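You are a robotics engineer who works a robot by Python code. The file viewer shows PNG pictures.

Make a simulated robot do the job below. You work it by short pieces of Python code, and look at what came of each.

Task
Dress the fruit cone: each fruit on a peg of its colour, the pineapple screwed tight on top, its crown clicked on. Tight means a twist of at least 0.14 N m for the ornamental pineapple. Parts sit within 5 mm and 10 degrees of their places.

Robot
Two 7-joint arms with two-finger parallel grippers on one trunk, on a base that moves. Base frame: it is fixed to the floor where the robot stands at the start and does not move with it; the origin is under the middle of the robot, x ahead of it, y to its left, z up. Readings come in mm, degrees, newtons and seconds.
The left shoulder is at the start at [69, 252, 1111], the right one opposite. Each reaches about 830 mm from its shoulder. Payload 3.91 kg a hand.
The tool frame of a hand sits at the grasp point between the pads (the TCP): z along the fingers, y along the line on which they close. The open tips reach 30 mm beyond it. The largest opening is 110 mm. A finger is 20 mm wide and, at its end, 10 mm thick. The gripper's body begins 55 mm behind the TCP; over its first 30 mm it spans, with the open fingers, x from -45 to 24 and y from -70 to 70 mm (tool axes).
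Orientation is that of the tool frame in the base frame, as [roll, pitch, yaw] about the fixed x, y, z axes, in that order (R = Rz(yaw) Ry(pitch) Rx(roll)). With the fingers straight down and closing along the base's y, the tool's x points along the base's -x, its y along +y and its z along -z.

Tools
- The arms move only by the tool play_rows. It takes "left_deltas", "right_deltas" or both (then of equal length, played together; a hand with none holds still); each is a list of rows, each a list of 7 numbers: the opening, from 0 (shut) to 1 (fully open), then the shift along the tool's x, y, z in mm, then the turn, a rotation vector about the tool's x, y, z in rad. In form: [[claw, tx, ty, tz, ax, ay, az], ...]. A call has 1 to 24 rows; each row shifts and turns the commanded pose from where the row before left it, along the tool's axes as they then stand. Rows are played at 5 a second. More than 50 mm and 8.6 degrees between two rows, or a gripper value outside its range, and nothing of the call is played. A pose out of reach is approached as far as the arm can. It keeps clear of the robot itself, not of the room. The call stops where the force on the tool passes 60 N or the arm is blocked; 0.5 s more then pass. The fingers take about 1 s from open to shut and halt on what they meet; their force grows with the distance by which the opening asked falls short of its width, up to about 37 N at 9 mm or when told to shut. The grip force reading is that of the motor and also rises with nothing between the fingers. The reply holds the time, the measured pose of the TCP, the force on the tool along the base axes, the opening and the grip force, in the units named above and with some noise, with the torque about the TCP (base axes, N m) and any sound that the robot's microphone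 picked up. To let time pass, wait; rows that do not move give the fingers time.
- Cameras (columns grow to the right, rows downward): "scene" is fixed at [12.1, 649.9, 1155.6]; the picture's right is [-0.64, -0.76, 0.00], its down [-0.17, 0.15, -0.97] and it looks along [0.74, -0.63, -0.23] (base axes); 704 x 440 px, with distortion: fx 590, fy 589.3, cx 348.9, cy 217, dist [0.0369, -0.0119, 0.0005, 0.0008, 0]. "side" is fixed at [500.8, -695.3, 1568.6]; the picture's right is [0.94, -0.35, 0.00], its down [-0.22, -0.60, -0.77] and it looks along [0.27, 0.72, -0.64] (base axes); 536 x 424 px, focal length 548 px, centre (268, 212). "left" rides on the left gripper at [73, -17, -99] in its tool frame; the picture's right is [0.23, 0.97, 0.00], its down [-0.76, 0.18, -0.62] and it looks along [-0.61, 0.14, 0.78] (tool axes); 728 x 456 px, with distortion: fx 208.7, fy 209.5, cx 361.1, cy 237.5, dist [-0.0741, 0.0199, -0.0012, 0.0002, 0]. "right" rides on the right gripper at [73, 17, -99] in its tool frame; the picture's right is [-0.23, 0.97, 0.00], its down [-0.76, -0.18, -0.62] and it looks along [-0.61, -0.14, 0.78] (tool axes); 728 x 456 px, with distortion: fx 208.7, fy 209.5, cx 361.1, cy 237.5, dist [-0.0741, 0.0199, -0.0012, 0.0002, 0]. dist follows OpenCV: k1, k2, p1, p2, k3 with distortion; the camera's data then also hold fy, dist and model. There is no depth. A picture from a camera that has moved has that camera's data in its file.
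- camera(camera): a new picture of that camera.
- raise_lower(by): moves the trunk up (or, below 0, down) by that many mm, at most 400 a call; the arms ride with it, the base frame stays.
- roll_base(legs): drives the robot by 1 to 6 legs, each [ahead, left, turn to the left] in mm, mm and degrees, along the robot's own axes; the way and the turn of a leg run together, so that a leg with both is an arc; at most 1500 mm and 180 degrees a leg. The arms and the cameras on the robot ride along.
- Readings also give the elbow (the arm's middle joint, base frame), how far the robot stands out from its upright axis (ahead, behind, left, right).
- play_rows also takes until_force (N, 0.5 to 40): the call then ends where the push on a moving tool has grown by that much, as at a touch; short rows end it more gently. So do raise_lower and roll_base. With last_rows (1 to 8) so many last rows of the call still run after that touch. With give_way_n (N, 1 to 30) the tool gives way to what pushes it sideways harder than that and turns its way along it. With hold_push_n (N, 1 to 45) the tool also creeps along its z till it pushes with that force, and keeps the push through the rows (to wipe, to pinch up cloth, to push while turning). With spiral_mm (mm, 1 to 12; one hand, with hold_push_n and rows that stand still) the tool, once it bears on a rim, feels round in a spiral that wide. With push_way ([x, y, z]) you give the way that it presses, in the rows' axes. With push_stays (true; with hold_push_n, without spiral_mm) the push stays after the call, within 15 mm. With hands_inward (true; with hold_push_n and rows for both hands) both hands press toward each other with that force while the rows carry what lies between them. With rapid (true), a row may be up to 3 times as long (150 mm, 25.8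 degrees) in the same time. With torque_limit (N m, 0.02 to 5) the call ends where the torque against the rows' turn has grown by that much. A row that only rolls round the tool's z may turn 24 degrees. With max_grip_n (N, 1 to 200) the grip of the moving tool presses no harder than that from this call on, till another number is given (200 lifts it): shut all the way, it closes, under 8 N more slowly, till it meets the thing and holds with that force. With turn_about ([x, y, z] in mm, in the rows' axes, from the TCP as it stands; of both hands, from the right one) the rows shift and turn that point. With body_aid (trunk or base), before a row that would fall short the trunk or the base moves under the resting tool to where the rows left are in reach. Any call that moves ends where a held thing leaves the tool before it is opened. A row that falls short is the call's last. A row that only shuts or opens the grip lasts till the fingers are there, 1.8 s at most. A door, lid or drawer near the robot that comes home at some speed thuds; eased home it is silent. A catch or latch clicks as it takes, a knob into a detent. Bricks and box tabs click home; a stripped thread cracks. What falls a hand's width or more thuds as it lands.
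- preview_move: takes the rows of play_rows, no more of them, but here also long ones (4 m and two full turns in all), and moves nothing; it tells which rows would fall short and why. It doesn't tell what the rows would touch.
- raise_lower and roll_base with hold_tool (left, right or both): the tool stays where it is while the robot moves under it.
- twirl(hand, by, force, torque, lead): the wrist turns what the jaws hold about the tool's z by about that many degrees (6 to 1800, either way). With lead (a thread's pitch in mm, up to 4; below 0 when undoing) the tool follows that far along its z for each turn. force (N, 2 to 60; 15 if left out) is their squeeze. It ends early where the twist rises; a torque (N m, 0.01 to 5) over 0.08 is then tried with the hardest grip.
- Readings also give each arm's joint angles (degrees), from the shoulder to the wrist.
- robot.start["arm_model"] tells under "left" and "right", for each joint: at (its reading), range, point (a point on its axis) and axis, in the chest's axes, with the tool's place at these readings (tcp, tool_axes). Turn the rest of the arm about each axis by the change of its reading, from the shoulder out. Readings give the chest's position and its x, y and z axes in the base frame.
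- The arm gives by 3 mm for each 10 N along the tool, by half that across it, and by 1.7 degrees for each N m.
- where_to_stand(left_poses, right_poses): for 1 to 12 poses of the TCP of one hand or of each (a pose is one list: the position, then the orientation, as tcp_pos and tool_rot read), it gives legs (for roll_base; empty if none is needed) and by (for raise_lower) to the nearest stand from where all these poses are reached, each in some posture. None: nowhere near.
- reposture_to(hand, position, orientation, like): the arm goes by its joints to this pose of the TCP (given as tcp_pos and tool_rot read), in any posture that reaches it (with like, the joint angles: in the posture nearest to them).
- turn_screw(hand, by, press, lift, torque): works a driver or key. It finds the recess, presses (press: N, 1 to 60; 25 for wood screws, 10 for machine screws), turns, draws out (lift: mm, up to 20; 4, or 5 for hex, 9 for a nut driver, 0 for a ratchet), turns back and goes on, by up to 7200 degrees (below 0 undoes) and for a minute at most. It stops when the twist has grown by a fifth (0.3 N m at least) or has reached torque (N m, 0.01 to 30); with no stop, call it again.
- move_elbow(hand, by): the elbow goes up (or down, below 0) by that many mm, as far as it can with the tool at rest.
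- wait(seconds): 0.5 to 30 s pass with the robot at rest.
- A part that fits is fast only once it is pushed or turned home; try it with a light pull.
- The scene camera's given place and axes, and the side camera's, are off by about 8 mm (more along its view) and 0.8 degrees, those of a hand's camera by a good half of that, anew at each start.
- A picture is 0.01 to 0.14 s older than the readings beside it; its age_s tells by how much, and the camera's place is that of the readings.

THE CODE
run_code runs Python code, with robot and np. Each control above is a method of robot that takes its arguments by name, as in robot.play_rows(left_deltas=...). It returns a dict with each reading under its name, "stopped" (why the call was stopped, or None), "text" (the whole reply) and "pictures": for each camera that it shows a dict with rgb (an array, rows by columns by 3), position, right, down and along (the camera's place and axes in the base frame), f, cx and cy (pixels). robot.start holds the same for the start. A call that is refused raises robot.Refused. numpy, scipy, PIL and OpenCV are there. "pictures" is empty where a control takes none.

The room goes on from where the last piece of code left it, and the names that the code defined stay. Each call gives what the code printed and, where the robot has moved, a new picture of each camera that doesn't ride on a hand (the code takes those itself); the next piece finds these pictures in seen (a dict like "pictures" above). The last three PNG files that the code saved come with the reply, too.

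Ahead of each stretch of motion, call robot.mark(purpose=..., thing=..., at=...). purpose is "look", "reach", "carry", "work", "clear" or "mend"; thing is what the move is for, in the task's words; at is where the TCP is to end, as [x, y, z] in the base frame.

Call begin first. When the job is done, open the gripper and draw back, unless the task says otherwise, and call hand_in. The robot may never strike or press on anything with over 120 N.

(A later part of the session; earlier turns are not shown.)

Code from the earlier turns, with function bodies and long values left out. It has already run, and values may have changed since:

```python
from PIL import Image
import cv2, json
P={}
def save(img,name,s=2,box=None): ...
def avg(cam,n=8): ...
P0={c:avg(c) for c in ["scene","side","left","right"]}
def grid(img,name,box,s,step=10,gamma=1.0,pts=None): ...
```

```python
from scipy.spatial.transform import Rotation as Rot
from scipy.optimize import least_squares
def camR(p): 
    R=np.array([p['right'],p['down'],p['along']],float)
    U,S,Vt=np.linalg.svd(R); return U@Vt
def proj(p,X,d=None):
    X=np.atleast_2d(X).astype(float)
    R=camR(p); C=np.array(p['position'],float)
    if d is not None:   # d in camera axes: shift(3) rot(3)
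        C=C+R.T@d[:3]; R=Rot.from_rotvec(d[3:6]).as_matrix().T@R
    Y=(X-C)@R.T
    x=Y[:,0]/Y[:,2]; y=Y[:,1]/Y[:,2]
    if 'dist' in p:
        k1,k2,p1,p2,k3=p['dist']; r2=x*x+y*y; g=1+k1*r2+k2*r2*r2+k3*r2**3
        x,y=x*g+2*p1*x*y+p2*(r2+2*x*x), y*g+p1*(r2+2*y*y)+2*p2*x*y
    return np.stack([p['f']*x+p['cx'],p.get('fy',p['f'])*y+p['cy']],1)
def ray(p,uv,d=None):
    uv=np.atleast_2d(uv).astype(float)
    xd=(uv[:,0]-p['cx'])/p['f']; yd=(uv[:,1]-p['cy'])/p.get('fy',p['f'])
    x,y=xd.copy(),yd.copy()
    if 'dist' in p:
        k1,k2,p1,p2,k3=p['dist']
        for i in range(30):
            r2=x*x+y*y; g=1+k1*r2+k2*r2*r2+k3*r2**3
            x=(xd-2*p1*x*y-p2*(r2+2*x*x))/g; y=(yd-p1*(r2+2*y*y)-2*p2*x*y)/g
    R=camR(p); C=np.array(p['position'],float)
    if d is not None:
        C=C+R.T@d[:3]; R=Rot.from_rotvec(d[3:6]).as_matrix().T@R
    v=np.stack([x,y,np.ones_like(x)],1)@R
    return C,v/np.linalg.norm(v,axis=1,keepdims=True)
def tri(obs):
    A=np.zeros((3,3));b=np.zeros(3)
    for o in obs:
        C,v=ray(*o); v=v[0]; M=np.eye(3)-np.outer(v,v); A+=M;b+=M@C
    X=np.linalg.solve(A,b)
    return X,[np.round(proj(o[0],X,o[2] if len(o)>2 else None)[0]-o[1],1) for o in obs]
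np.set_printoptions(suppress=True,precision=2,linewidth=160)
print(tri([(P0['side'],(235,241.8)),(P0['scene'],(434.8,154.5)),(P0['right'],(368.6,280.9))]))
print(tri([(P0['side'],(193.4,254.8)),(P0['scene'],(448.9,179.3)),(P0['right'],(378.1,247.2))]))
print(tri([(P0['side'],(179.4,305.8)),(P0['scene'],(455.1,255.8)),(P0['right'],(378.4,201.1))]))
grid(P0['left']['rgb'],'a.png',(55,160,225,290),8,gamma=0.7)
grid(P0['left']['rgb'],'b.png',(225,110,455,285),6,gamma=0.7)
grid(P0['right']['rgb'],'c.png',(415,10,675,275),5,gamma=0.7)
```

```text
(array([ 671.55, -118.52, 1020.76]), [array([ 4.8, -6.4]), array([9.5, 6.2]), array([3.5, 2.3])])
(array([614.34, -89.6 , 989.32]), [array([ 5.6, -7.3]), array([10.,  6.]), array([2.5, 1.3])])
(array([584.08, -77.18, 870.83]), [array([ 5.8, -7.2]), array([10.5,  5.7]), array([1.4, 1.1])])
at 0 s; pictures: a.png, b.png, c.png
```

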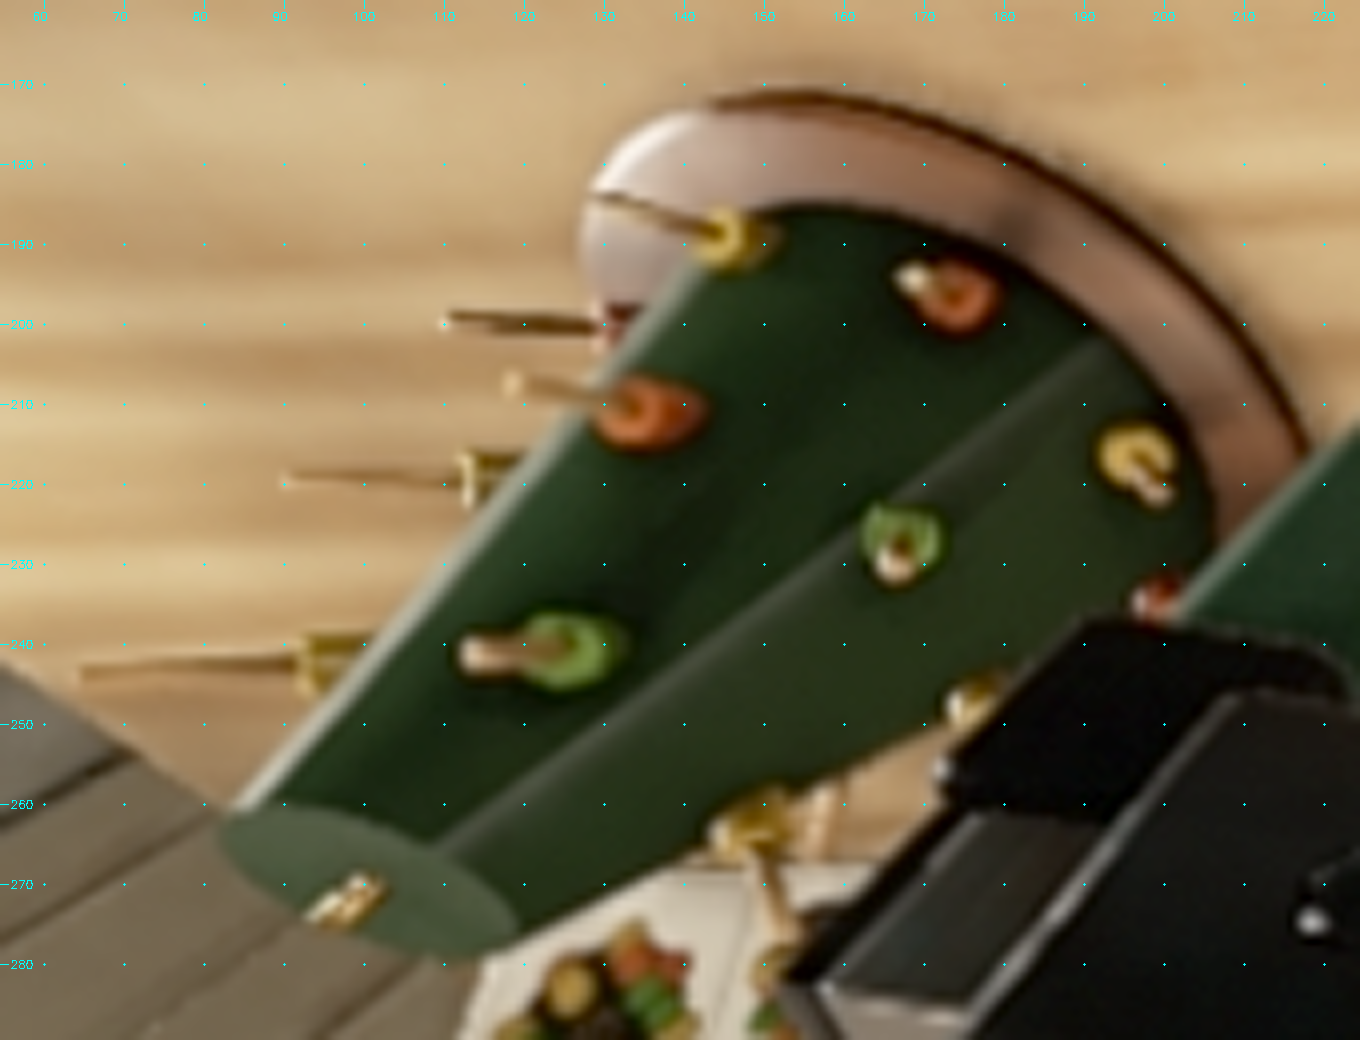

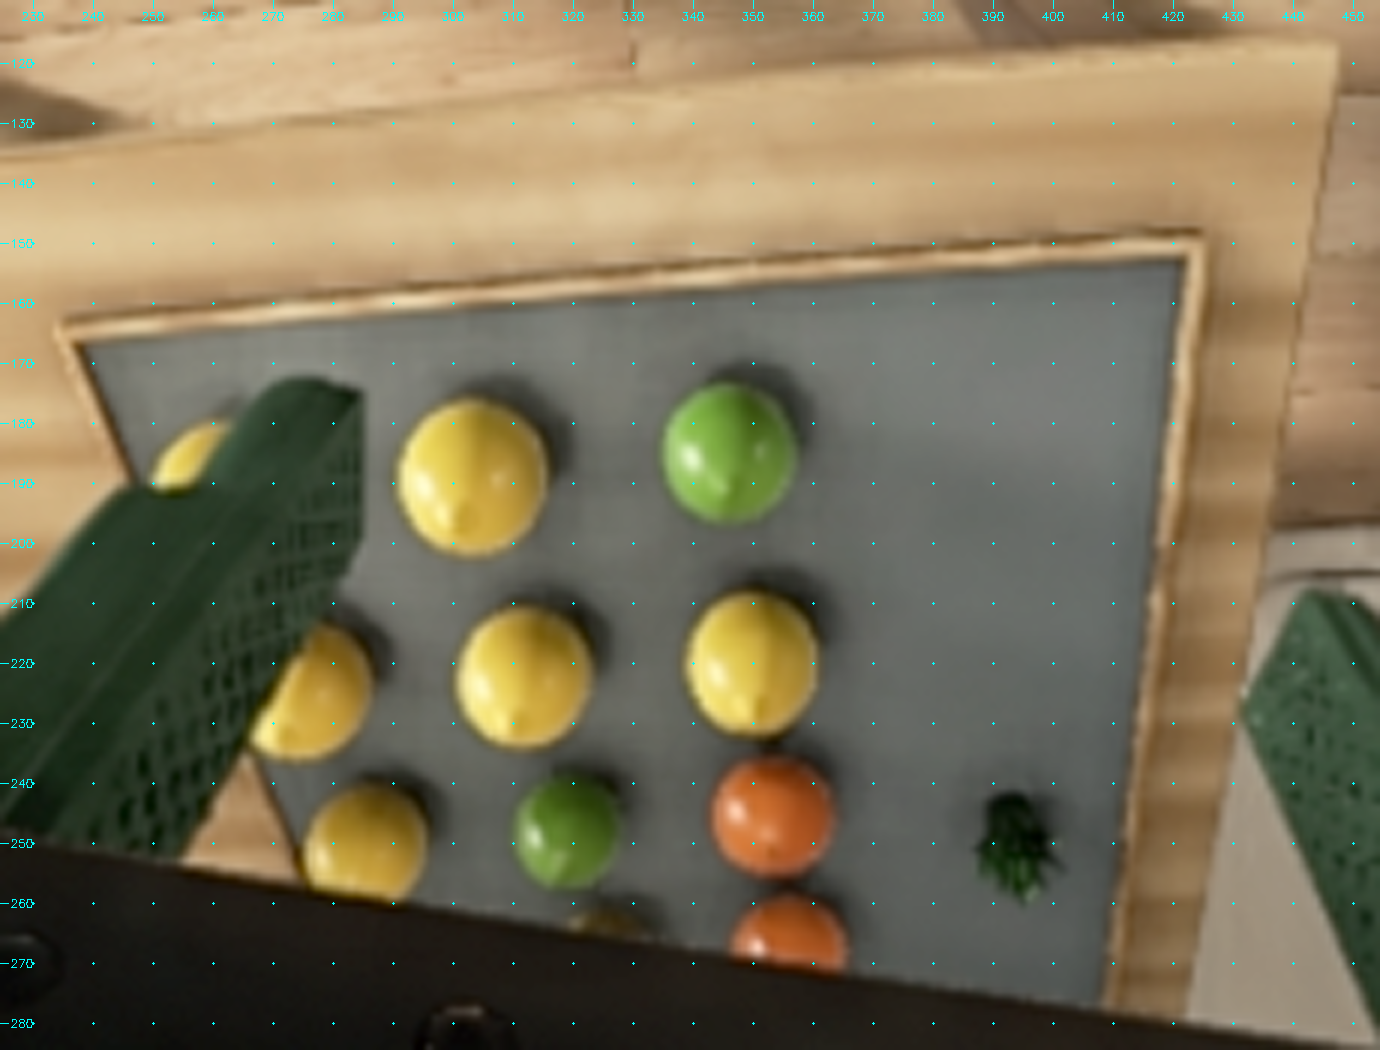

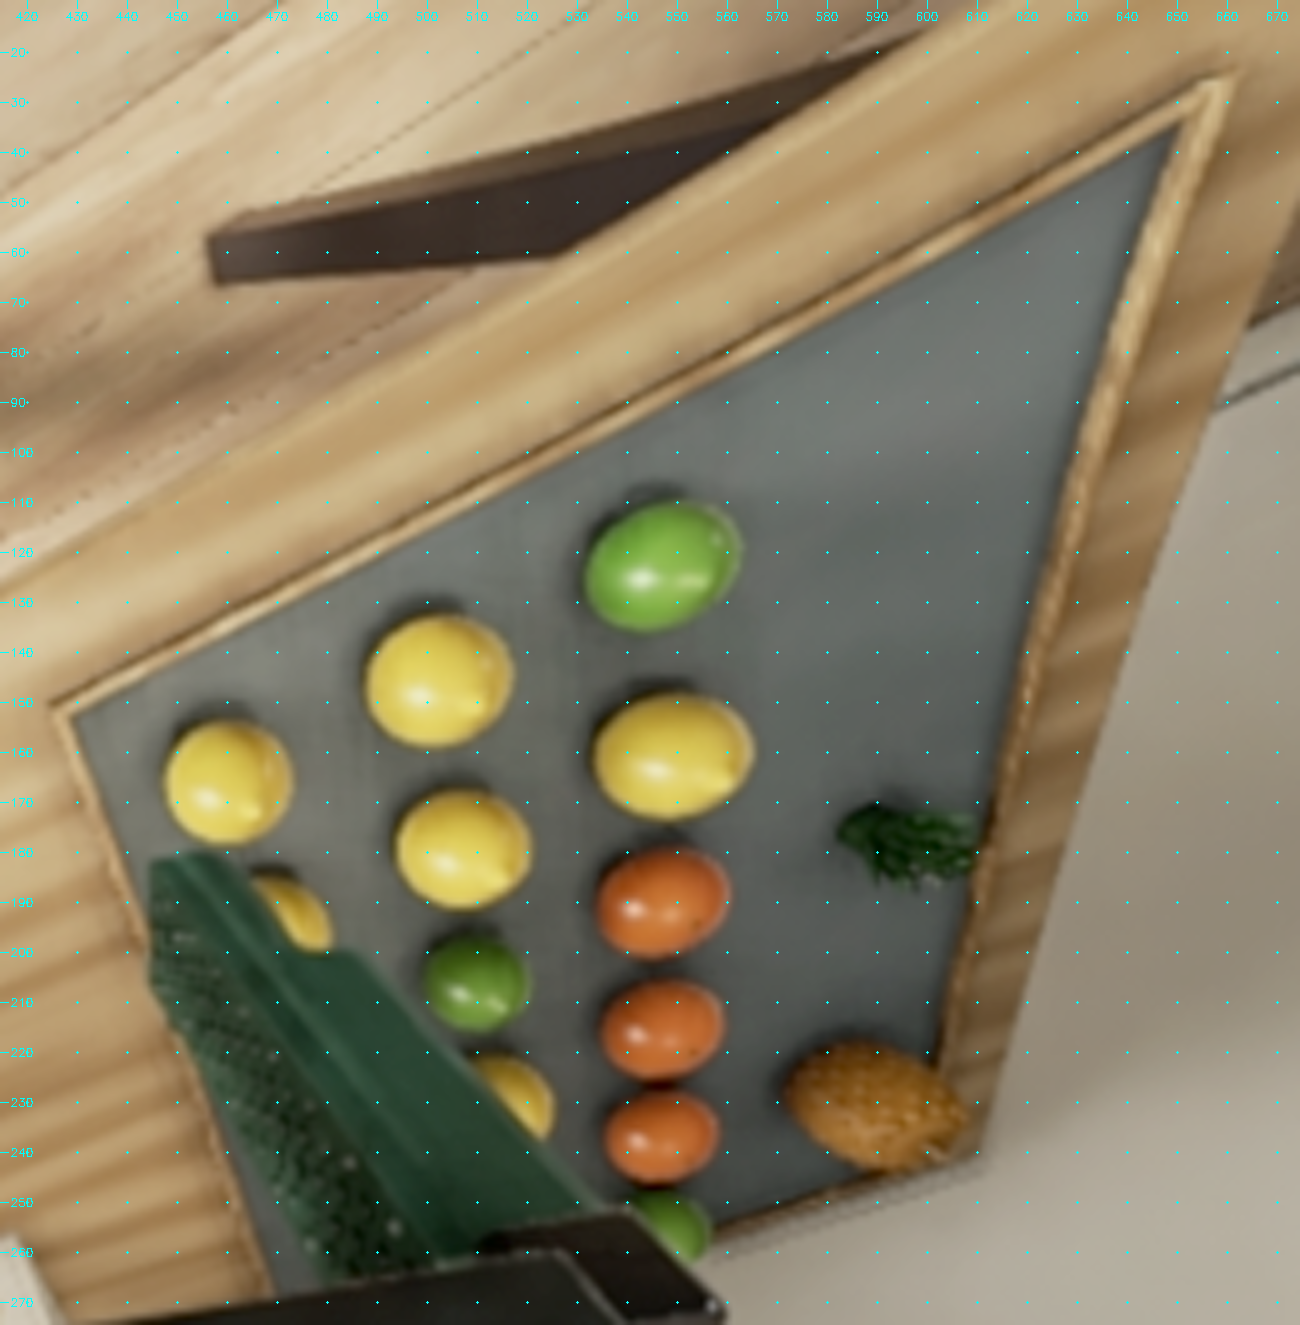

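```python
def px(X,Y,s,x0,y0): return (X/s+x0-0.5,Y/s+y0-0.5)
OB=[] # (view, name, uv, sigma)
def add(view,s,x0,y0,d,sig=0.6):
    for k,v in d.items(): OB.append((view,k,np.array(px(v[0],v[1],s,x0,y0)),sig))
add('side',8,168,220,{'stud':(540,178),'T3t':(207,282),'T3c':(318,362),'T1t':(893,337),'T1c':(792,398),'T2t':(594,75),'T0t':(490,572),'T0c':(512,556),'M0t':(490,858),'M0c':(510,840),'B0t':(490,1133),'B0c':(508,1105),'M5t':(152,657),'M5c':(262,688),'M1t':(902,718),'M1c':(812,738),'M2t':(930,408),'M2c':(848,503),'M4t':(253,352),'B7t':(152,972),'B7c':(250,983),'B6t':(95,690),'B6c':(195,752),'B1t':(873,1042),'B1c':(808,1035),'B2t':(1042,772),'B2c':(950,818),'B3t':(930,510),'B3c':(872,615)})
add('scene',8,365,145,{'stud':(562,80),'T2t':(275,247),'T2c':(358,330),'T3t':(675,278),'T3c':(637,357),'T0t':(830,215),'M3t':(200,532),'M3c':(287,607),'M4t':(492,585),'M4c':(503,660),'M5t':(862,562),'M5c':(785,635),'M0t':(890,480),'B3t':(160,720),'B4t':(125,812),'B4c':(205,880),'B5t':(352,880),'B5c':(392,948),'B6t':(725,890),'B6c':(688,960),'B7t':(977,828),'B7c':(885,905),'B0t':(948,740)})
add('right',11,320,180,{'stud':(540,1115),'T3t':(645,745),'M5t':(428,468),'M4t':(835,555),'B6t':(648,238),'B7t':(300,283),'B5t':(918,420),'B0t':(110,515),'M0t':(155,702),'T0t':(207,930),'M3t':(890,850),'B4t':(920,665),'T2t':(850,1035)})
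add('left',8,55,160,{'stud':(318,912),'T3t':(472,653),'T0t':(82,672),'M5t':(512,382),'M0t':(287,480),'M4t':(893,563),'B7t':(597,195),'B6t':(912,277),'B5t':(1155,490),'B0t':(447,320),'T3c':(555,648),'M5c':(628,408),'M4c':(902,540),'B7c':(720,235),'B6c':(955,297),'B5c':(1137,460)})
add('side',3,0,0,dict(a0=(419,742),a1=(534,688),a2=(641,636),a3=(741,595),a4=(833,546),a5=(919,511),b0=(355,669),b1=(467,619),b2=(571,578),b3=(668,530),b4=(760,497),b5=(845,459),c0=(298,608),c1=(405,557),c2=(508,522),c3=(603,483),c4=(692,446),c5=(776,408)))
add('scene',4,0,230,dict(a0=(1549,305),a1=(1346,262),a2=(1161,222),a3=(994,197),a4=(841,155),a5=(702,135),b0=(1415,397),b1=(1199,345),b2=(1007,305),b3=(832,255),b4=(677,232),b5=(532,197),c0=(1251,525),c1=(1022,445),c2=(823,408),c3=(642,357),c4=(479,310),c5=(332,262)),1.0)
add('left',6,225,110,dict(b0=(473,477),c0=(729,453),b1=(524,677),c1=(752,664),b2=(567,833),c2=(773,817)),0.4)
add('right',5,415,10,dict(a0=(229,782),b0=(440,680),c0=(664,567),b1=(464,849),c1=(674,756),b2=(477,984),c2=(664,902),c3=(663,1030),c4=(662,1138)),0.4)
FK=dict(a0='Y',a1='Y',a2='Y',a3='G',a4='Y',a5='O',b0='Y',b1='Y',b2='G',b3='Y',b4='O',b5='O',c0='G',c1='Y',c2='O',c3='O',c4='O',c5='G')
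FN=list(FK)
NP={'B':8,'M':6,'T':4}
PK={**{f'B{k}':'OY'[k%2] for k in range(8)},**{f'M{k}':'YGO'[k%3] for k in range(6)},**{f'T{k}':'YG'[k%2] for k in range(4)}}
names=['cx','cy','phi','zs','el','L','rB','zB','rM','zM','rT','zT','zY','zG','zO']
x0=dict(cx=671,cy=-118,phi=-113,zs=1020,el=40,L=30,rB=75,zB=850,rM=60,zM=910,rT=45,zT=970,zY=840,zG=835,zO=832)
for f in FN:
    X=tri([(P0[v],uv) for v,n,uv,s in OB if n==f])[0]; x0[f+'x']=X[0];x0[f+'y']=X[1]
for c in P0:
    for i in range(6): x0[f'{c}{i}']=0
def pegaxis(m,n):
    a=np.radians(m['phi']+360/NP[n[0]]*int(n[1])); e=np.radians(m['el'])
    u=np.array([np.cos(a),np.sin(a),0]); d=u*np.cos(e)+np.array([0,0,np.sin(e)])
    c=np.array([m['cx'],m['cy'],m['z'+n[0]]])+u*m['r'+n[0]]
    return c,d
def pt(m,n):
    if n=='stud': return np.array([m['cx'],m['cy'],m['zs']])
    if n in FK: return np.array([m[n+'x'],m[n+'y'],m['z'+FK[n]]])
    c,d=pegaxis(m,n); return c+(m['L']*d if n[2]=='t' else 0)
def camd(m,c): return np.array([m[f'{c}{i}'] for i in range(6)])*np.array([1,1,1,np.pi/180,np.pi/180,np.pi/180])
keys=list(x0)
def res(x):
    m=dict(zip(keys,x)); r=[]
    for v,n,uv,s in OB: r+=list((proj(P0[v],pt(m,n),camd(m,v))[0]-uv)/s)
    for c in P0:
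        sg=np.array([5,5,8,.5,.5,.5]) if c in('scene','side') else np.array([2.5,2.5,4,.3,.3,.3])
        r+=list(np.array([m[f'{c}{i}'] for i in range(6)])/sg)
    return np.array(r)
sol=least_squares(res,[x0[k] for k in keys],loss='soft_l1')
M=dict(zip(keys,sol.x)); cov=np.linalg.inv(sol.jac.T@sol.jac); sd=dict(zip(keys,np.sqrt(np.diag(cov))))
for k in names: print(k,round(M[k],1),round(sd[k],1))
for f in FN: print(f,FK[f],pt(M,f))
for c in P0: print(c,[round(M[f'{c}{i}'],2) for i in range(6)])
print(np.std(sol.fun))
for (v,n,uv,s),r in zip(OB,sol.fun.reshape(-1,2)):
    if np.abs(r).max()>1.8: print(v,n,r*s)
```

```text
cx 672.4 3.5
cy -125.6 3.1
phi -117.4 0.3
zs 1014.7 3.4
el 45.3 0.7
L 27.2 0.4
rB 78.9 0.7
zB 841.5 4.3
rM 62.1 0.6
zM 902.3 4.0
rT 45.3 0.5
zT 962.8 3.6
zY 837.0 4.4
zG 832.7 4.5
zO 830.5 4.6
a0 Y [551.43 108.29 837.02]
a1 Y [632.1  132.98 837.02]
a2 Y [713.31 158.41 837.02]
a3 G [794.32 182.52 832.72]
a4 Y [874.71 207.51 837.02]
a5 O [955.59 232.45 830.52]
b0 Y [524.84 194.3  837.02]
b1 Y [605.94 219.09 837.02]
b2 G [686.9  243.53 832.72]
b3 Y [767.46 268.73 837.02]
b4 O [848.64 292.75 830.52]
b5 O [929.44 317.89 830.52]
c0 G [498.52 279.93 832.72]
c1 Y [579.43 304.94 837.02]
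c2 O [659.67 329.44 830.52]
c3 O [740.89 354.02 830.52]
c4 O [821.98 378.84 830.52]
c5 G [902.85 403.77 832.72]
scene [np.float64(5.33), np.float64(10.05), np.float64(-5.82), np.float64(-0.2), np.float64(0.7), np.float64(0.95)]
side [np.float64(0.59), np.float64(-2.43), np.float64(11.53), np.float64(-0.17), np.float64(0.65), np.float64(0.24)]
left [np.float64(0.01), np.float64(3.24), np.float64(1.52), np.float64(-0.13), np.float64(-0.02), np.float64(-0.02)]
right [np.float64(-1.33), np.float64(-0.61), np.float64(-2.02), np.float64(-0.08), np.float64(-0.01), np.float64(-0.38)]
0.5479282566734823
right B4t [-0.02  1.46]
at 0 s; pictures: none, as the robot has not moved
```

```python
D={c:camd(M,c) for c in P0}
def onz(c,uv,z,P=None):
    C,v=ray((P or P0)[c],uv,D[c]); v=v[0]; return C+v*(z-C[2])/v[2]
def T2(**kw): 
    return tri([(P0[c],np.array(uv),D[c]) for c,uv in kw.items()])
print('leaflet TL',T2(side=px(470,72,6,290,105),scene=px(62,142,6,240,100)))
print('leaflet BL',T2(side=px(55,912,6,290,105),scene=px(475,990,6,240,100)))
print('leaflet BR',onz('side',px(1147,1842,6,290,105),805))
print('tray a0',T2(side=px(388,858,3,0,0),scene=px(1758,352,4,0,230),left=px(55,322,6,225,110),right=px(50,707,5,415,10)))
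print('tray c0',T2(side=px(140,550,3,0,0),left=px(1205,232,6,225,110),right=px(1232,75,5,415,10)))
print('tray c5',onz('side',px(712,318,3,0,0),815))
print('tray a5',onz('side',px(1012,537,3,0,0),815))
print('pine top',T2(side=px(643,326,3,0,0),scene=px(147,236,4,0,230)))
print('crown top',T2(side=px(464,415,3,0,0),scene=px(497,418,4,0,230)))
print('table corner near c0',onz('left',px(1338,45,6,225,110),803))
print('table corner right',onz('scene',(575,230),803),onz('right',(223,243.5),803))
print('table far c5',onz('side',px(725,302,3,0,0),803))
print('table front',onz('side',px(560,1270,3,0,0),803),onz('side',px(110,655,3,0,0),803))
print('table back',onz('scene',(200,250),803),onz('scene',(470,218),803))
print('leg', onz('side',px(330,1175,3,0,0),0), onz('right',(458,62),0), onz('right',(300,160),0))
grid(P0['side']['rgb'],'a.png',(130,95,290,190),10,gamma=0.7)
grid(P0['scene']['rgb'],'b.png',(0,270,170,400),9,gamma=0.6)
```

```text
leaflet TL (array([ 981.88,   49.21, 1064.15]), [array([ 0., -0.]), array([0., 0.])])
leaflet BL (array([838.89,   3.92, 806.01]), [array([-0. ,  0.1]), array([-0.1, -0. ])])
leaflet BR [ 962.94 -394.71  805.  ]
tray a0 (array([513.63,  39.86, 810.62]), [array([-0.9,  1. ]), array([0.9, 0.6]), array([-0.1,  0.9]), array([0.9, 0.6])])
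tray c0 (array([396.38, 418.88, 811.24]), [array([-0.1,  0.3]), array([-0.2,  0.9]), array([ 1.3, -1.5])])
tray c5 [911.44 596.06 815.  ]
tray a5 [1017.54  196.28  815.  ]
pine top (array([815.4 , 481.54, 886.18]), [array([-0.,  0.]), array([-0., -0.])])
crown top (array([653.06, 434.1 , 863.27]), [array([-0.2,  0.6]), array([-0.8, -0.9])])
table corner near c0 [333.24 439.52 803.  ]
table corner right [ 647.62 -580.76  803.  ] [ 653.87 -581.86  803.  ]
table far c5 [939.22 641.22 803.  ]
table front [ 545.96 -252.95  803.  ] [366.88 311.6  803.  ]
table back [1091.92  116.34  803.  ] [ 882.03 -506.43  803.  ]
leg [388.76 396.31   0.  ] [394.15 401.74   0.  ] [ 675.38 -532.18    0.  ]
at 0 s; pictures: a.png, b.png
```

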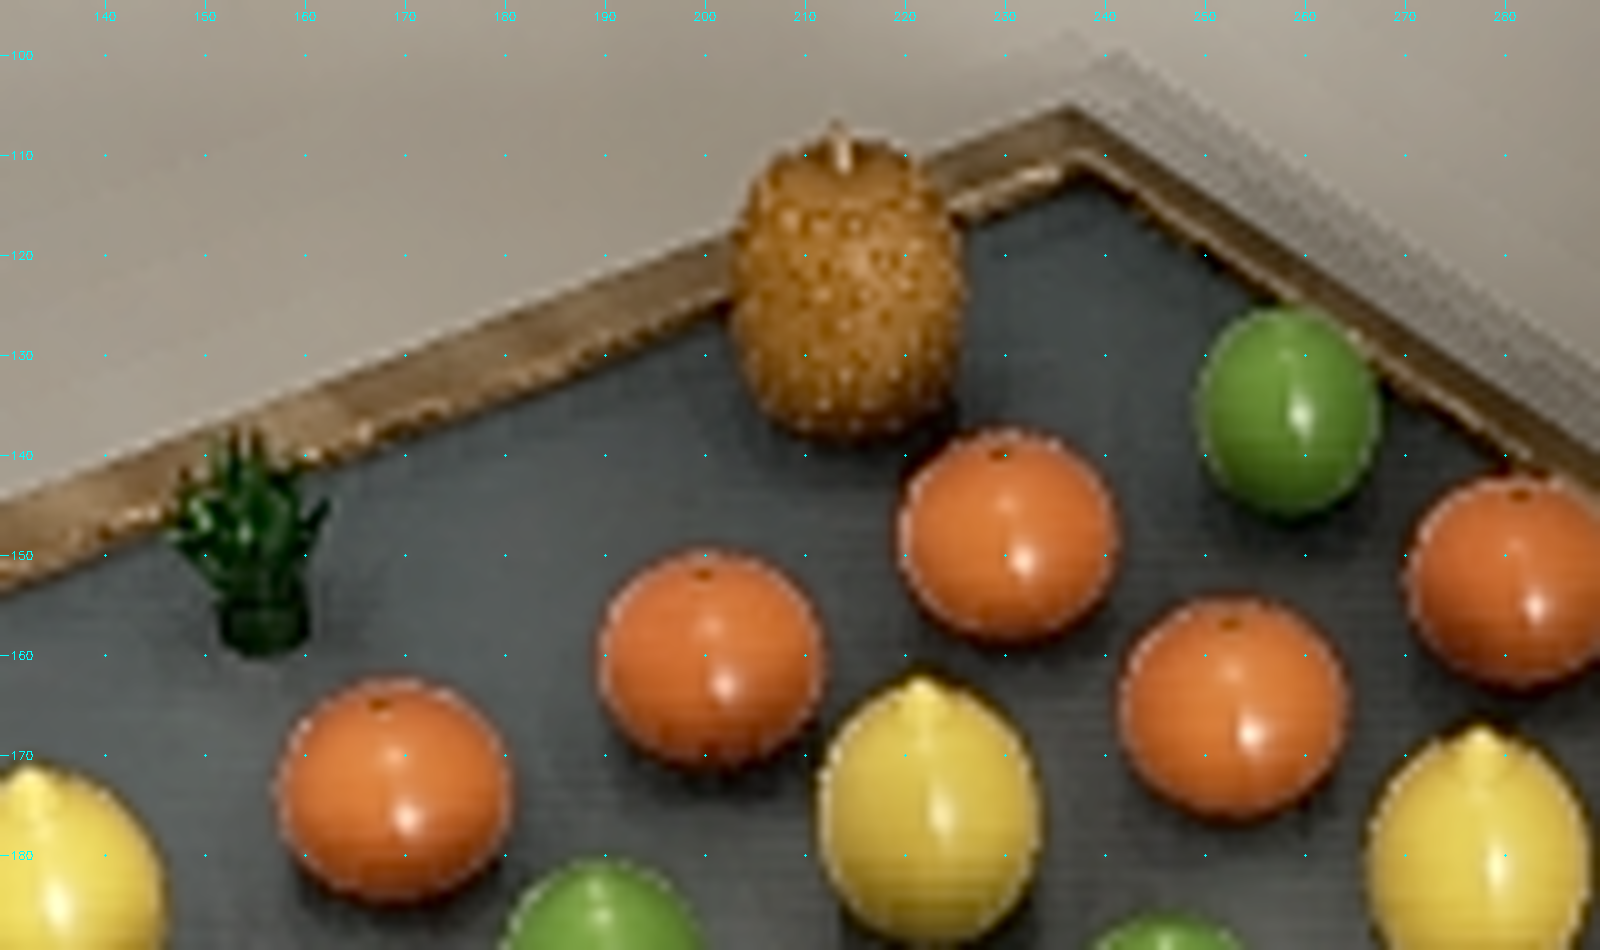

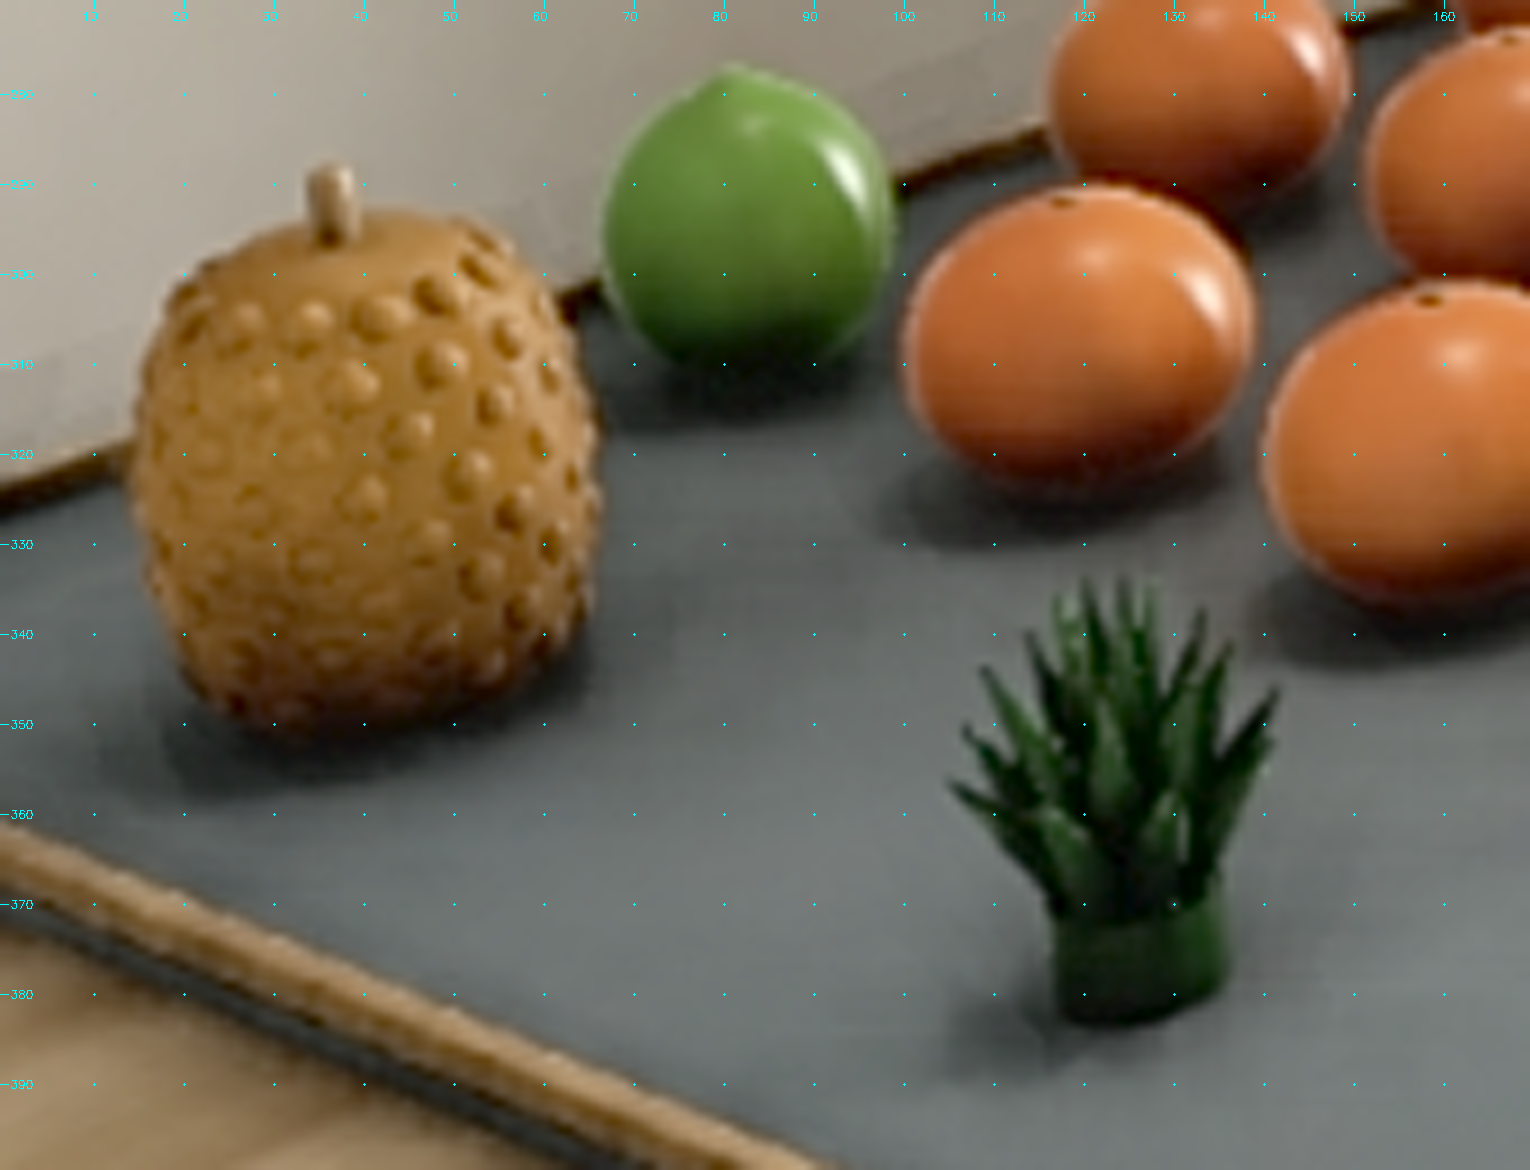

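```python
from scipy.ndimage import map_coordinates, gaussian_filter
print('skirting',onz('side',px(725,302,3,0,0),90),onz('side',px(1030,500,3,0,0),90))
def campose(p,d):
    R=camR(p); C=np.array(p['position'],float)
    return C+R.T@d[:3], Rot.from_rotvec(d[3:6]).as_matrix().T@R
def sil(C,c,a,h,axis=np.array([0,0,1.]),n=48):
    # silhouette points of an ellipsoid of revolution seen from C
    axis=axis/np.linalg.norm(axis)
    S=a*np.eye(3)+(h-a)*np.outer(axis,axis)
    q=np.linalg.solve(S,C-c); L=np.linalg.norm(q); w=q/L
    e1=np.cross(w,[0.3,0.5,0.8]); e1/=np.linalg.norm(e1); e2=np.cross(w,e1)
    t=np.linspace(0,2*np.pi,n,endpoint=False)
    U=w/L+np.sqrt(1-1/L**2)*(np.outer(np.cos(t),e1)+np.outer(np.sin(t),e2))
    return c+U@S.T, U@axis
SZ={'Y':[25,31],'G':[22.5,25],'O':[26,23]}
def draw(p,d,curves,name,box,s,gamma=0.8,marks=None):
    x0,y0,x1,y1=box
    im=(np.clip(p['rgb'][y0:y1,x0:x1]/255.,0,1)**gamma*255).astype(np.uint8)
    im=cv2.resize(im,None,fx=s,fy=s,interpolation=cv2.INTER_CUBIC).copy()
    for X in curves:
        uv=(proj(p,X,d)-[x0,y0]+0.5)*s
        for u in uv:
            if np.abs(u).max()<1e4: cv2.circle(im,(int(round(u[0])),int(round(u[1]))),1,(255,0,255),-1)
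    if marks is not None:
        for u in marks:
            u=(np.array(u)-[x0,y0]+0.5)*s; cv2.circle(im,(int(round(u[0])),int(round(u[1]))),1,(0,255,255),-1)
    if name: Image.fromarray(im).save(name)
    return im
def circ(c,r,axis=np.array([0,0,1.]),n=60):
    e1=np.cross(axis,[0.3,0.5,0.8]); e1/=np.linalg.norm(e1); e2=np.cross(axis,e1)
    t=np.linspace(0,2*np.pi,n,endpoint=False); return np.array(c)+r*(np.outer(np.cos(t),e1)+np.outer(np.sin(t),e2))
for v,nm,box,s in [('scene','a.png',(0,230,450,440),4),('side','b.png',(70,95,340,290),6)]:
    C,_=campose(P0[v],D[v])
    draw(P0[v],D[v],[sil(C,pt(M,f),*SZ[FK[f]])[0] for f in FN],nm,box,s)
cx,cy=M['cx'],M['cy']
cv=[circ([cx,cy,1003],27),circ([cx,cy,817],78),circ([cx,cy,817],105),circ([cx,cy,804],105)]
for n in PK:
    c,d=pegaxis(M,n); cv+=[circ(c,8.5,d,16),circ(c+d*M['L'],3,d,8)]
a=draw(P0['scene'],D['scene'],cv,None,(365,135,505,310),6); b=draw(P0['side'],D['side'],cv,None,(168,220,312,395),6)
Image.fromarray(np.hstack([a,b])).save('c.png')
```

```text
skirting [1346.56 1886.05   90.  ] [1583.36 1127.2    90.  ]
at 0 s; pictures: a.png, b.png, c.png
```

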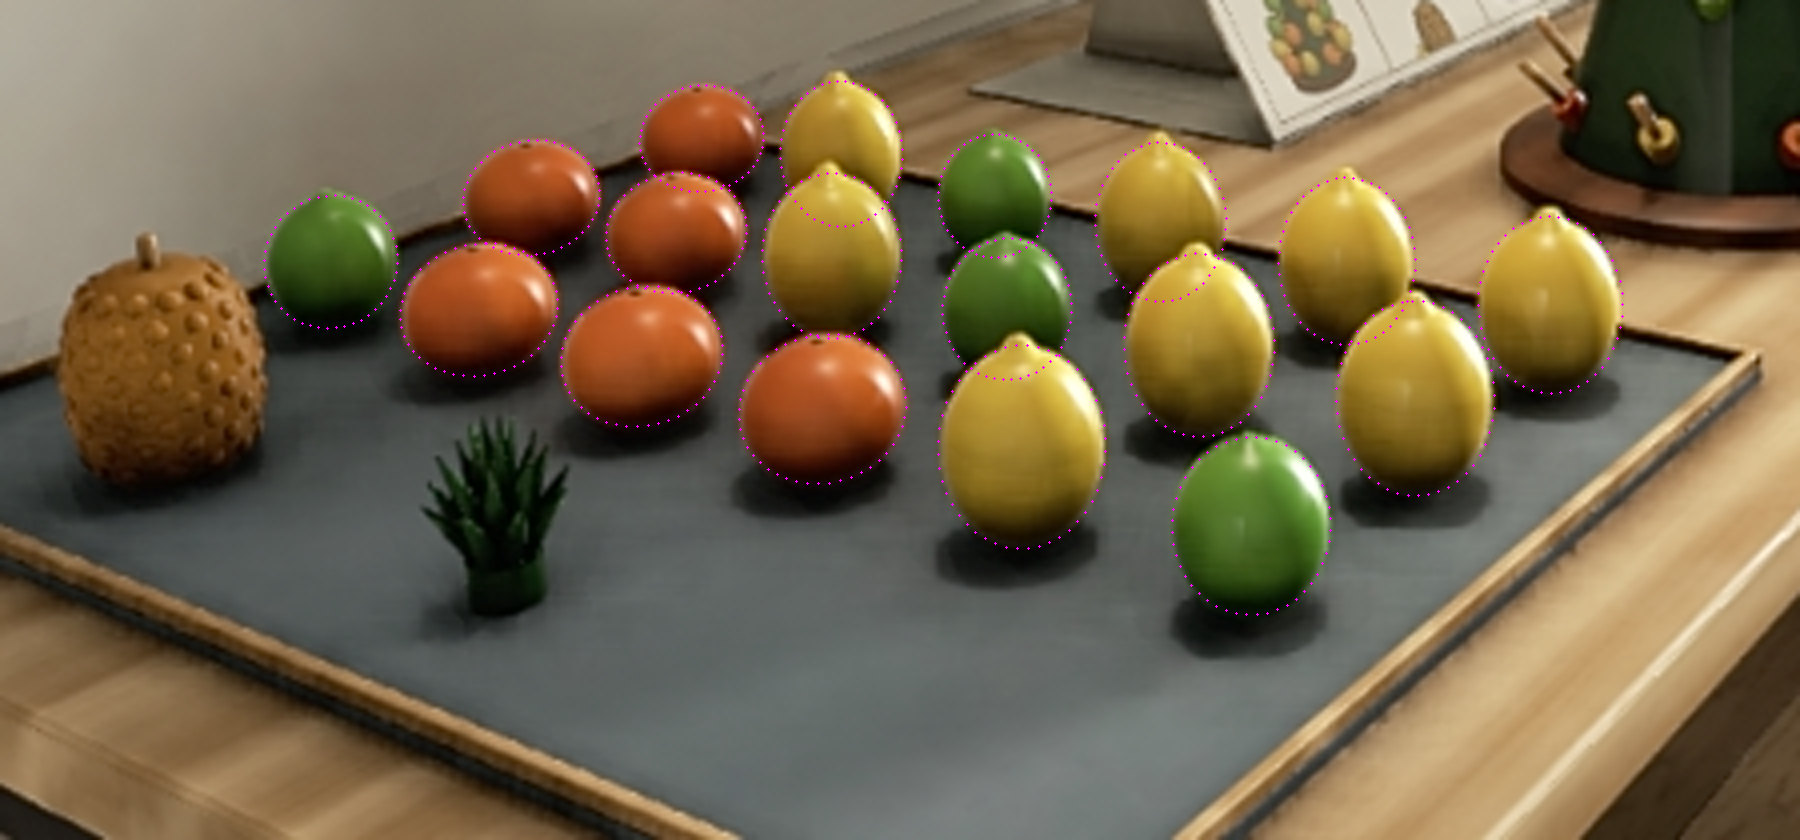

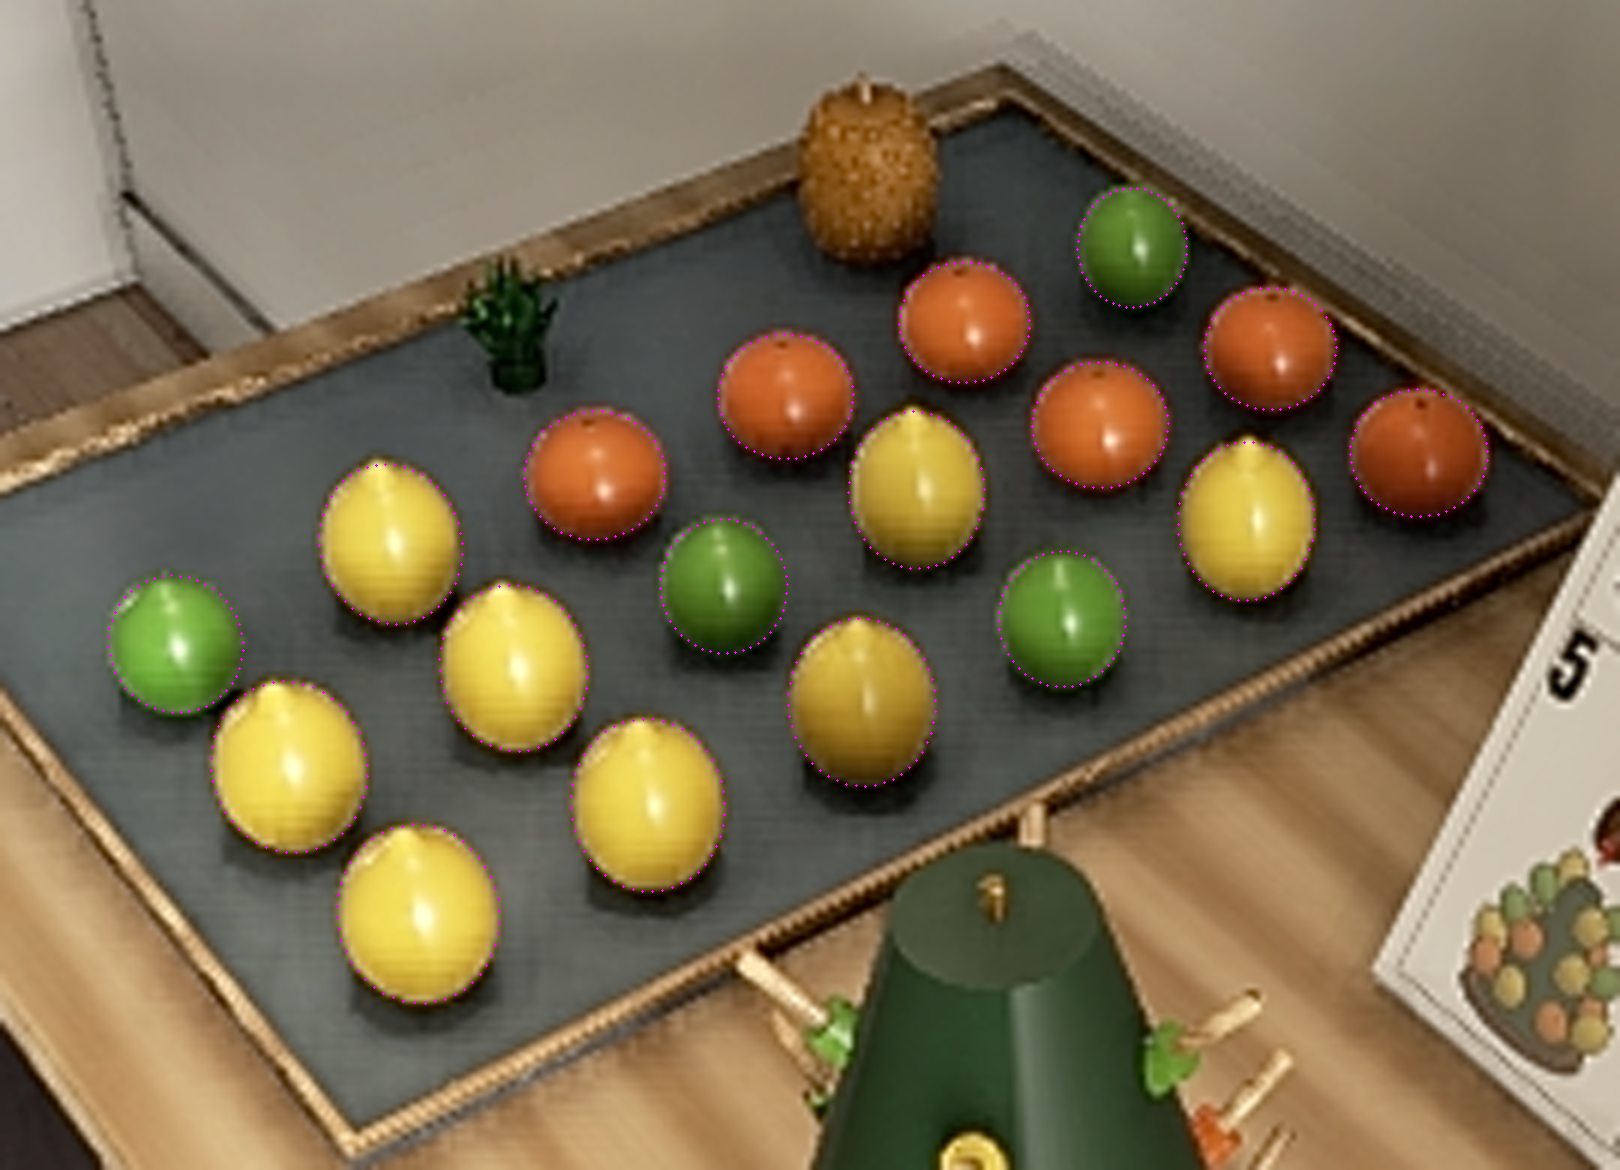

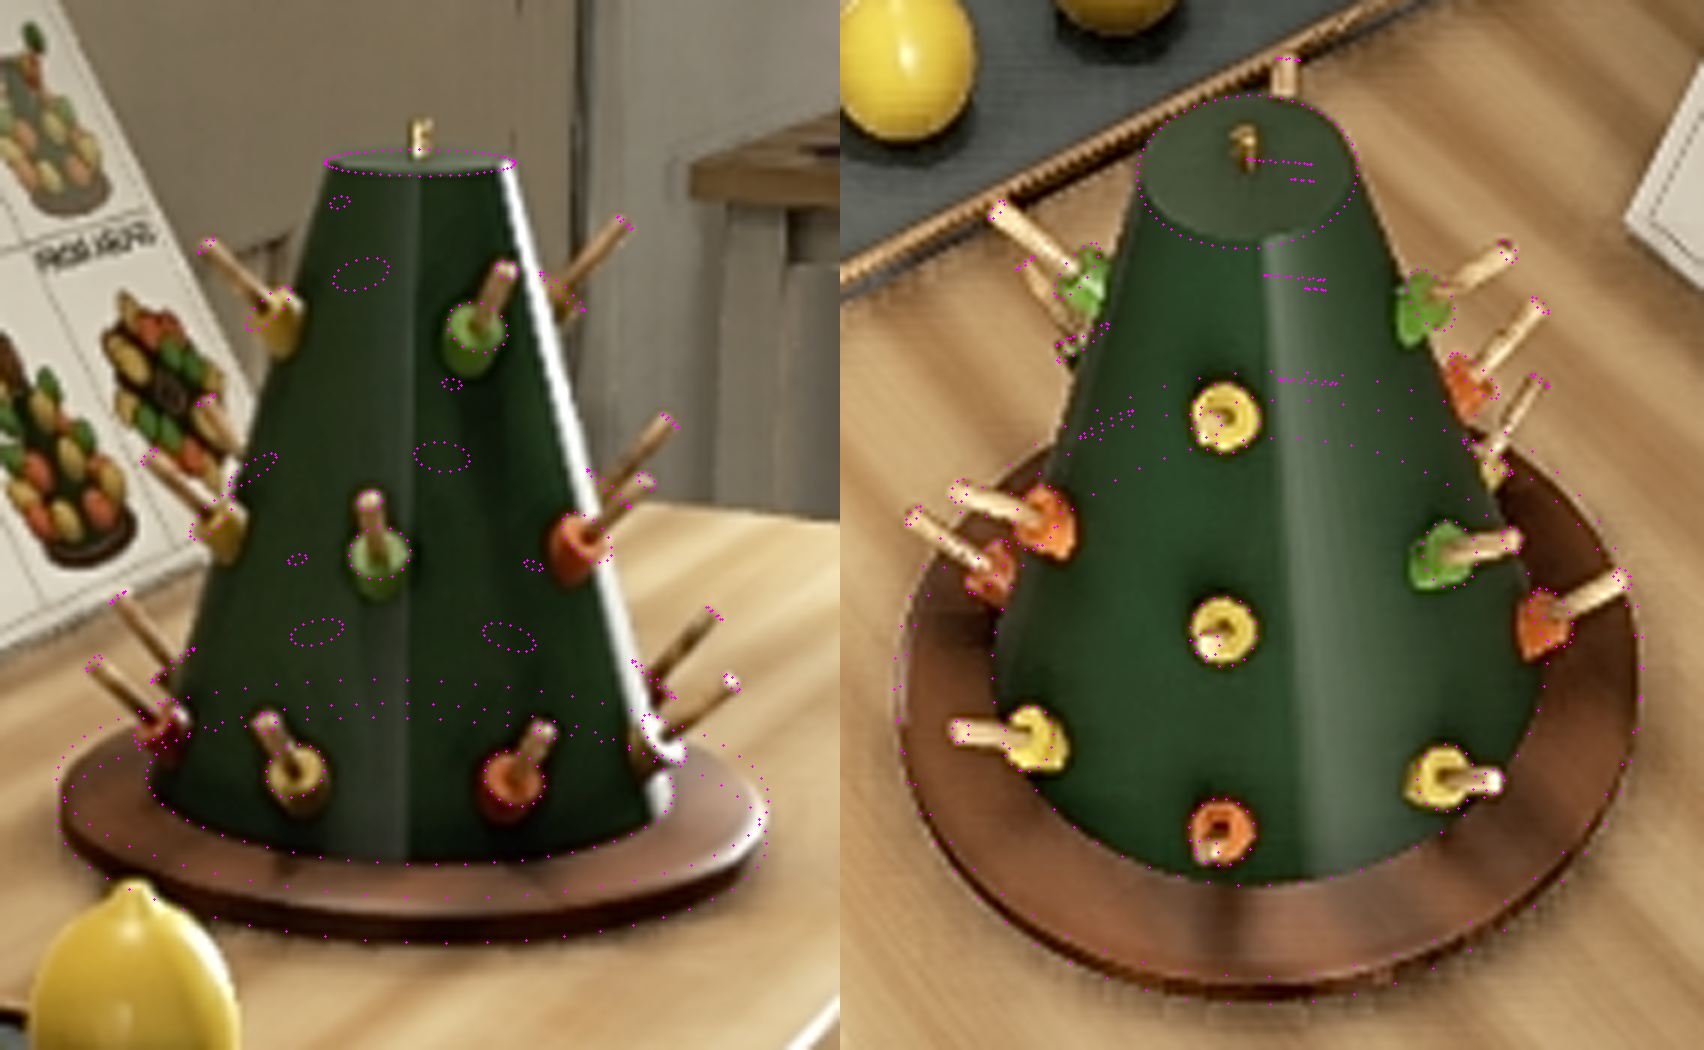

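```python
SZ={'Y':[24.7,31],'G':[22.3,25.5],'O':[26,23]}
AM=robot.start['arm_model']
def fk(hand,q,chest):
    a=AM[hand]; Cp,CR=chest
    R=np.eye(3); t=np.zeros(3); pts=[];axs=[]
    for i in range(7):
        p=np.array(a['point'][i]); w=np.array(a['axis'][i]); w=w/np.linalg.norm(w)
        pts.append(R@p+t); axs.append(R@w)
        th=np.radians(q[i]-a['at'][i]); K=np.array([[0,-w[2],w[1]],[w[2],0,-w[0]],[-w[1],w[0],0]])
        Ri=np.eye(3)+np.sin(th)*K+(1-np.cos(th))*K@K
        t=R@(p-Ri@p)+t; R=R@Ri
    tcp=R@np.array(a['tcp'])+t; TR=R@np.array(a['tool_axes']).T
    return CR@tcp+Cp, CR@TR, np.array(pts)@CR.T+Cp, np.array(axs)@CR.T
def chest_of(r): return np.array(r['chest position'],float), np.array(r['chest axes'],float).T
CH0=chest_of(robot.start)
for h in('left','right'):
    p,R,pts,ax=fk(h,robot.start[h+'_joint angles'],CH0); print(p,Rot.from_matrix(R).as_euler('xyz',degrees=True));print(pts)
def rpy(R): return Rot.from_matrix(R).as_euler('xyz',degrees=True)
def Rof(e): return Rot.from_euler('xyz',e,degrees=True).as_matrix()
def toolR(az,tilt,camside=1):
    # the hand's body leans toward azimuth az by tilt; camside=+1: camera on the outer (lower) side, -1: on the inner (upper) side
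    a=np.radians(az);t=np.radians(tilt);u=np.array([np.cos(a),np.sin(a),0]);k=np.array([0,0,1.])
    z=-(u*np.sin(t)+k*np.cos(t)); x=camside*(u*np.cos(t)-k*np.sin(t))
    return np.stack([x,np.cross(z,x),z],1)
def pose(p,R): return [float(v) for v in list(p)+list(rpy(R))]
L=[pose(pt(M,f)+[0,0,15],toolR(197,15)) for f in ['a5','c5','c0','a0']]
r=robot.where_to_stand(left_poses=L); print(r['text'])
def pegaz(n): return (M['phi']+360/NP[n[0]]*int(n[1])+180)%360-180
def pegpose(n,tilt,cs,out=40):
    c,d=pegaxis(M,n); return pose(c+d*out,toolR(pegaz(n),tilt,cs))
r=robot.where_to_stand(left_poses=[pegpose('B3',25,-1)]); print(r['text'])
r=robot.where_to_stand(right_poses=[pegpose('B2',25,-1)]); print(r['text'])
r=robot.where_to_stand(left_poses=L+[pegpose('B3',25,-1),pegpose('B4',25,-1),pegpose('B6',45,1)],right_poses=[pegpose('B2',25,-1),pegpose('B1',25,-1),pose(pt(M,'c2')+[0,0,15],toolR(230,20))]); print(r['text'])
r=robot.preview_move(left_deltas=[[1,-500,0,280,0,0,0]]); print(r['text'], r.keys())
```

```text
[ 379.67  285.56 1137.  ] [179.9    0.06 179.96]
[[  68.2   181.7  1110.21]
 [  68.2   251.7  1110.21]
 [  85.69  328.27 1171.78]
 [ 152.6   494.58 1323.66]
 [ 236.75  437.4  1338.35]
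 [ 379.48  285.2  1326.97]
 [ 379.54  285.37 1271.96]]
[ 423.13  -83.08 1183.95] [-179.93   -0.02 -179.98]
[[  68.2  -182.3  1110.21]
 [  68.2  -252.3  1110.21]
 [ 154.98 -289.54 1142.72]
 [ 363.33 -350.48 1232.33]
 [ 400.57 -270.58 1285.2 ]
 [ 423.18  -82.78 1373.92]
 [ 423.23  -82.87 1318.9 ]]
legs: [[450.0, -300.0, 0.0], [0.0, 0.0, -30.0]]
by: 100.0
legs: [[300.0, -150.0, 0.0]]
by: 0.0
legs: [[300.0, 0.0, 0.0]]
by: 0.0
legs: None
by: None
left hand would fall short: row 1 (row 1: joint 2 at its end (1 is at the shoulder); short by 274.0 mm and 0.0 degrees; no clear posture reaches the last pose from here; it does with the base 200.0 mm ahead and 0.0 to the left and the trunk moved by -150.0; with body_aid the robot looks for a place from which the rows are in reach) dict_keys(['stopped', 'text', 'left hand would fall short', 'pictures'])
at 0 s; pictures: scene, side
```

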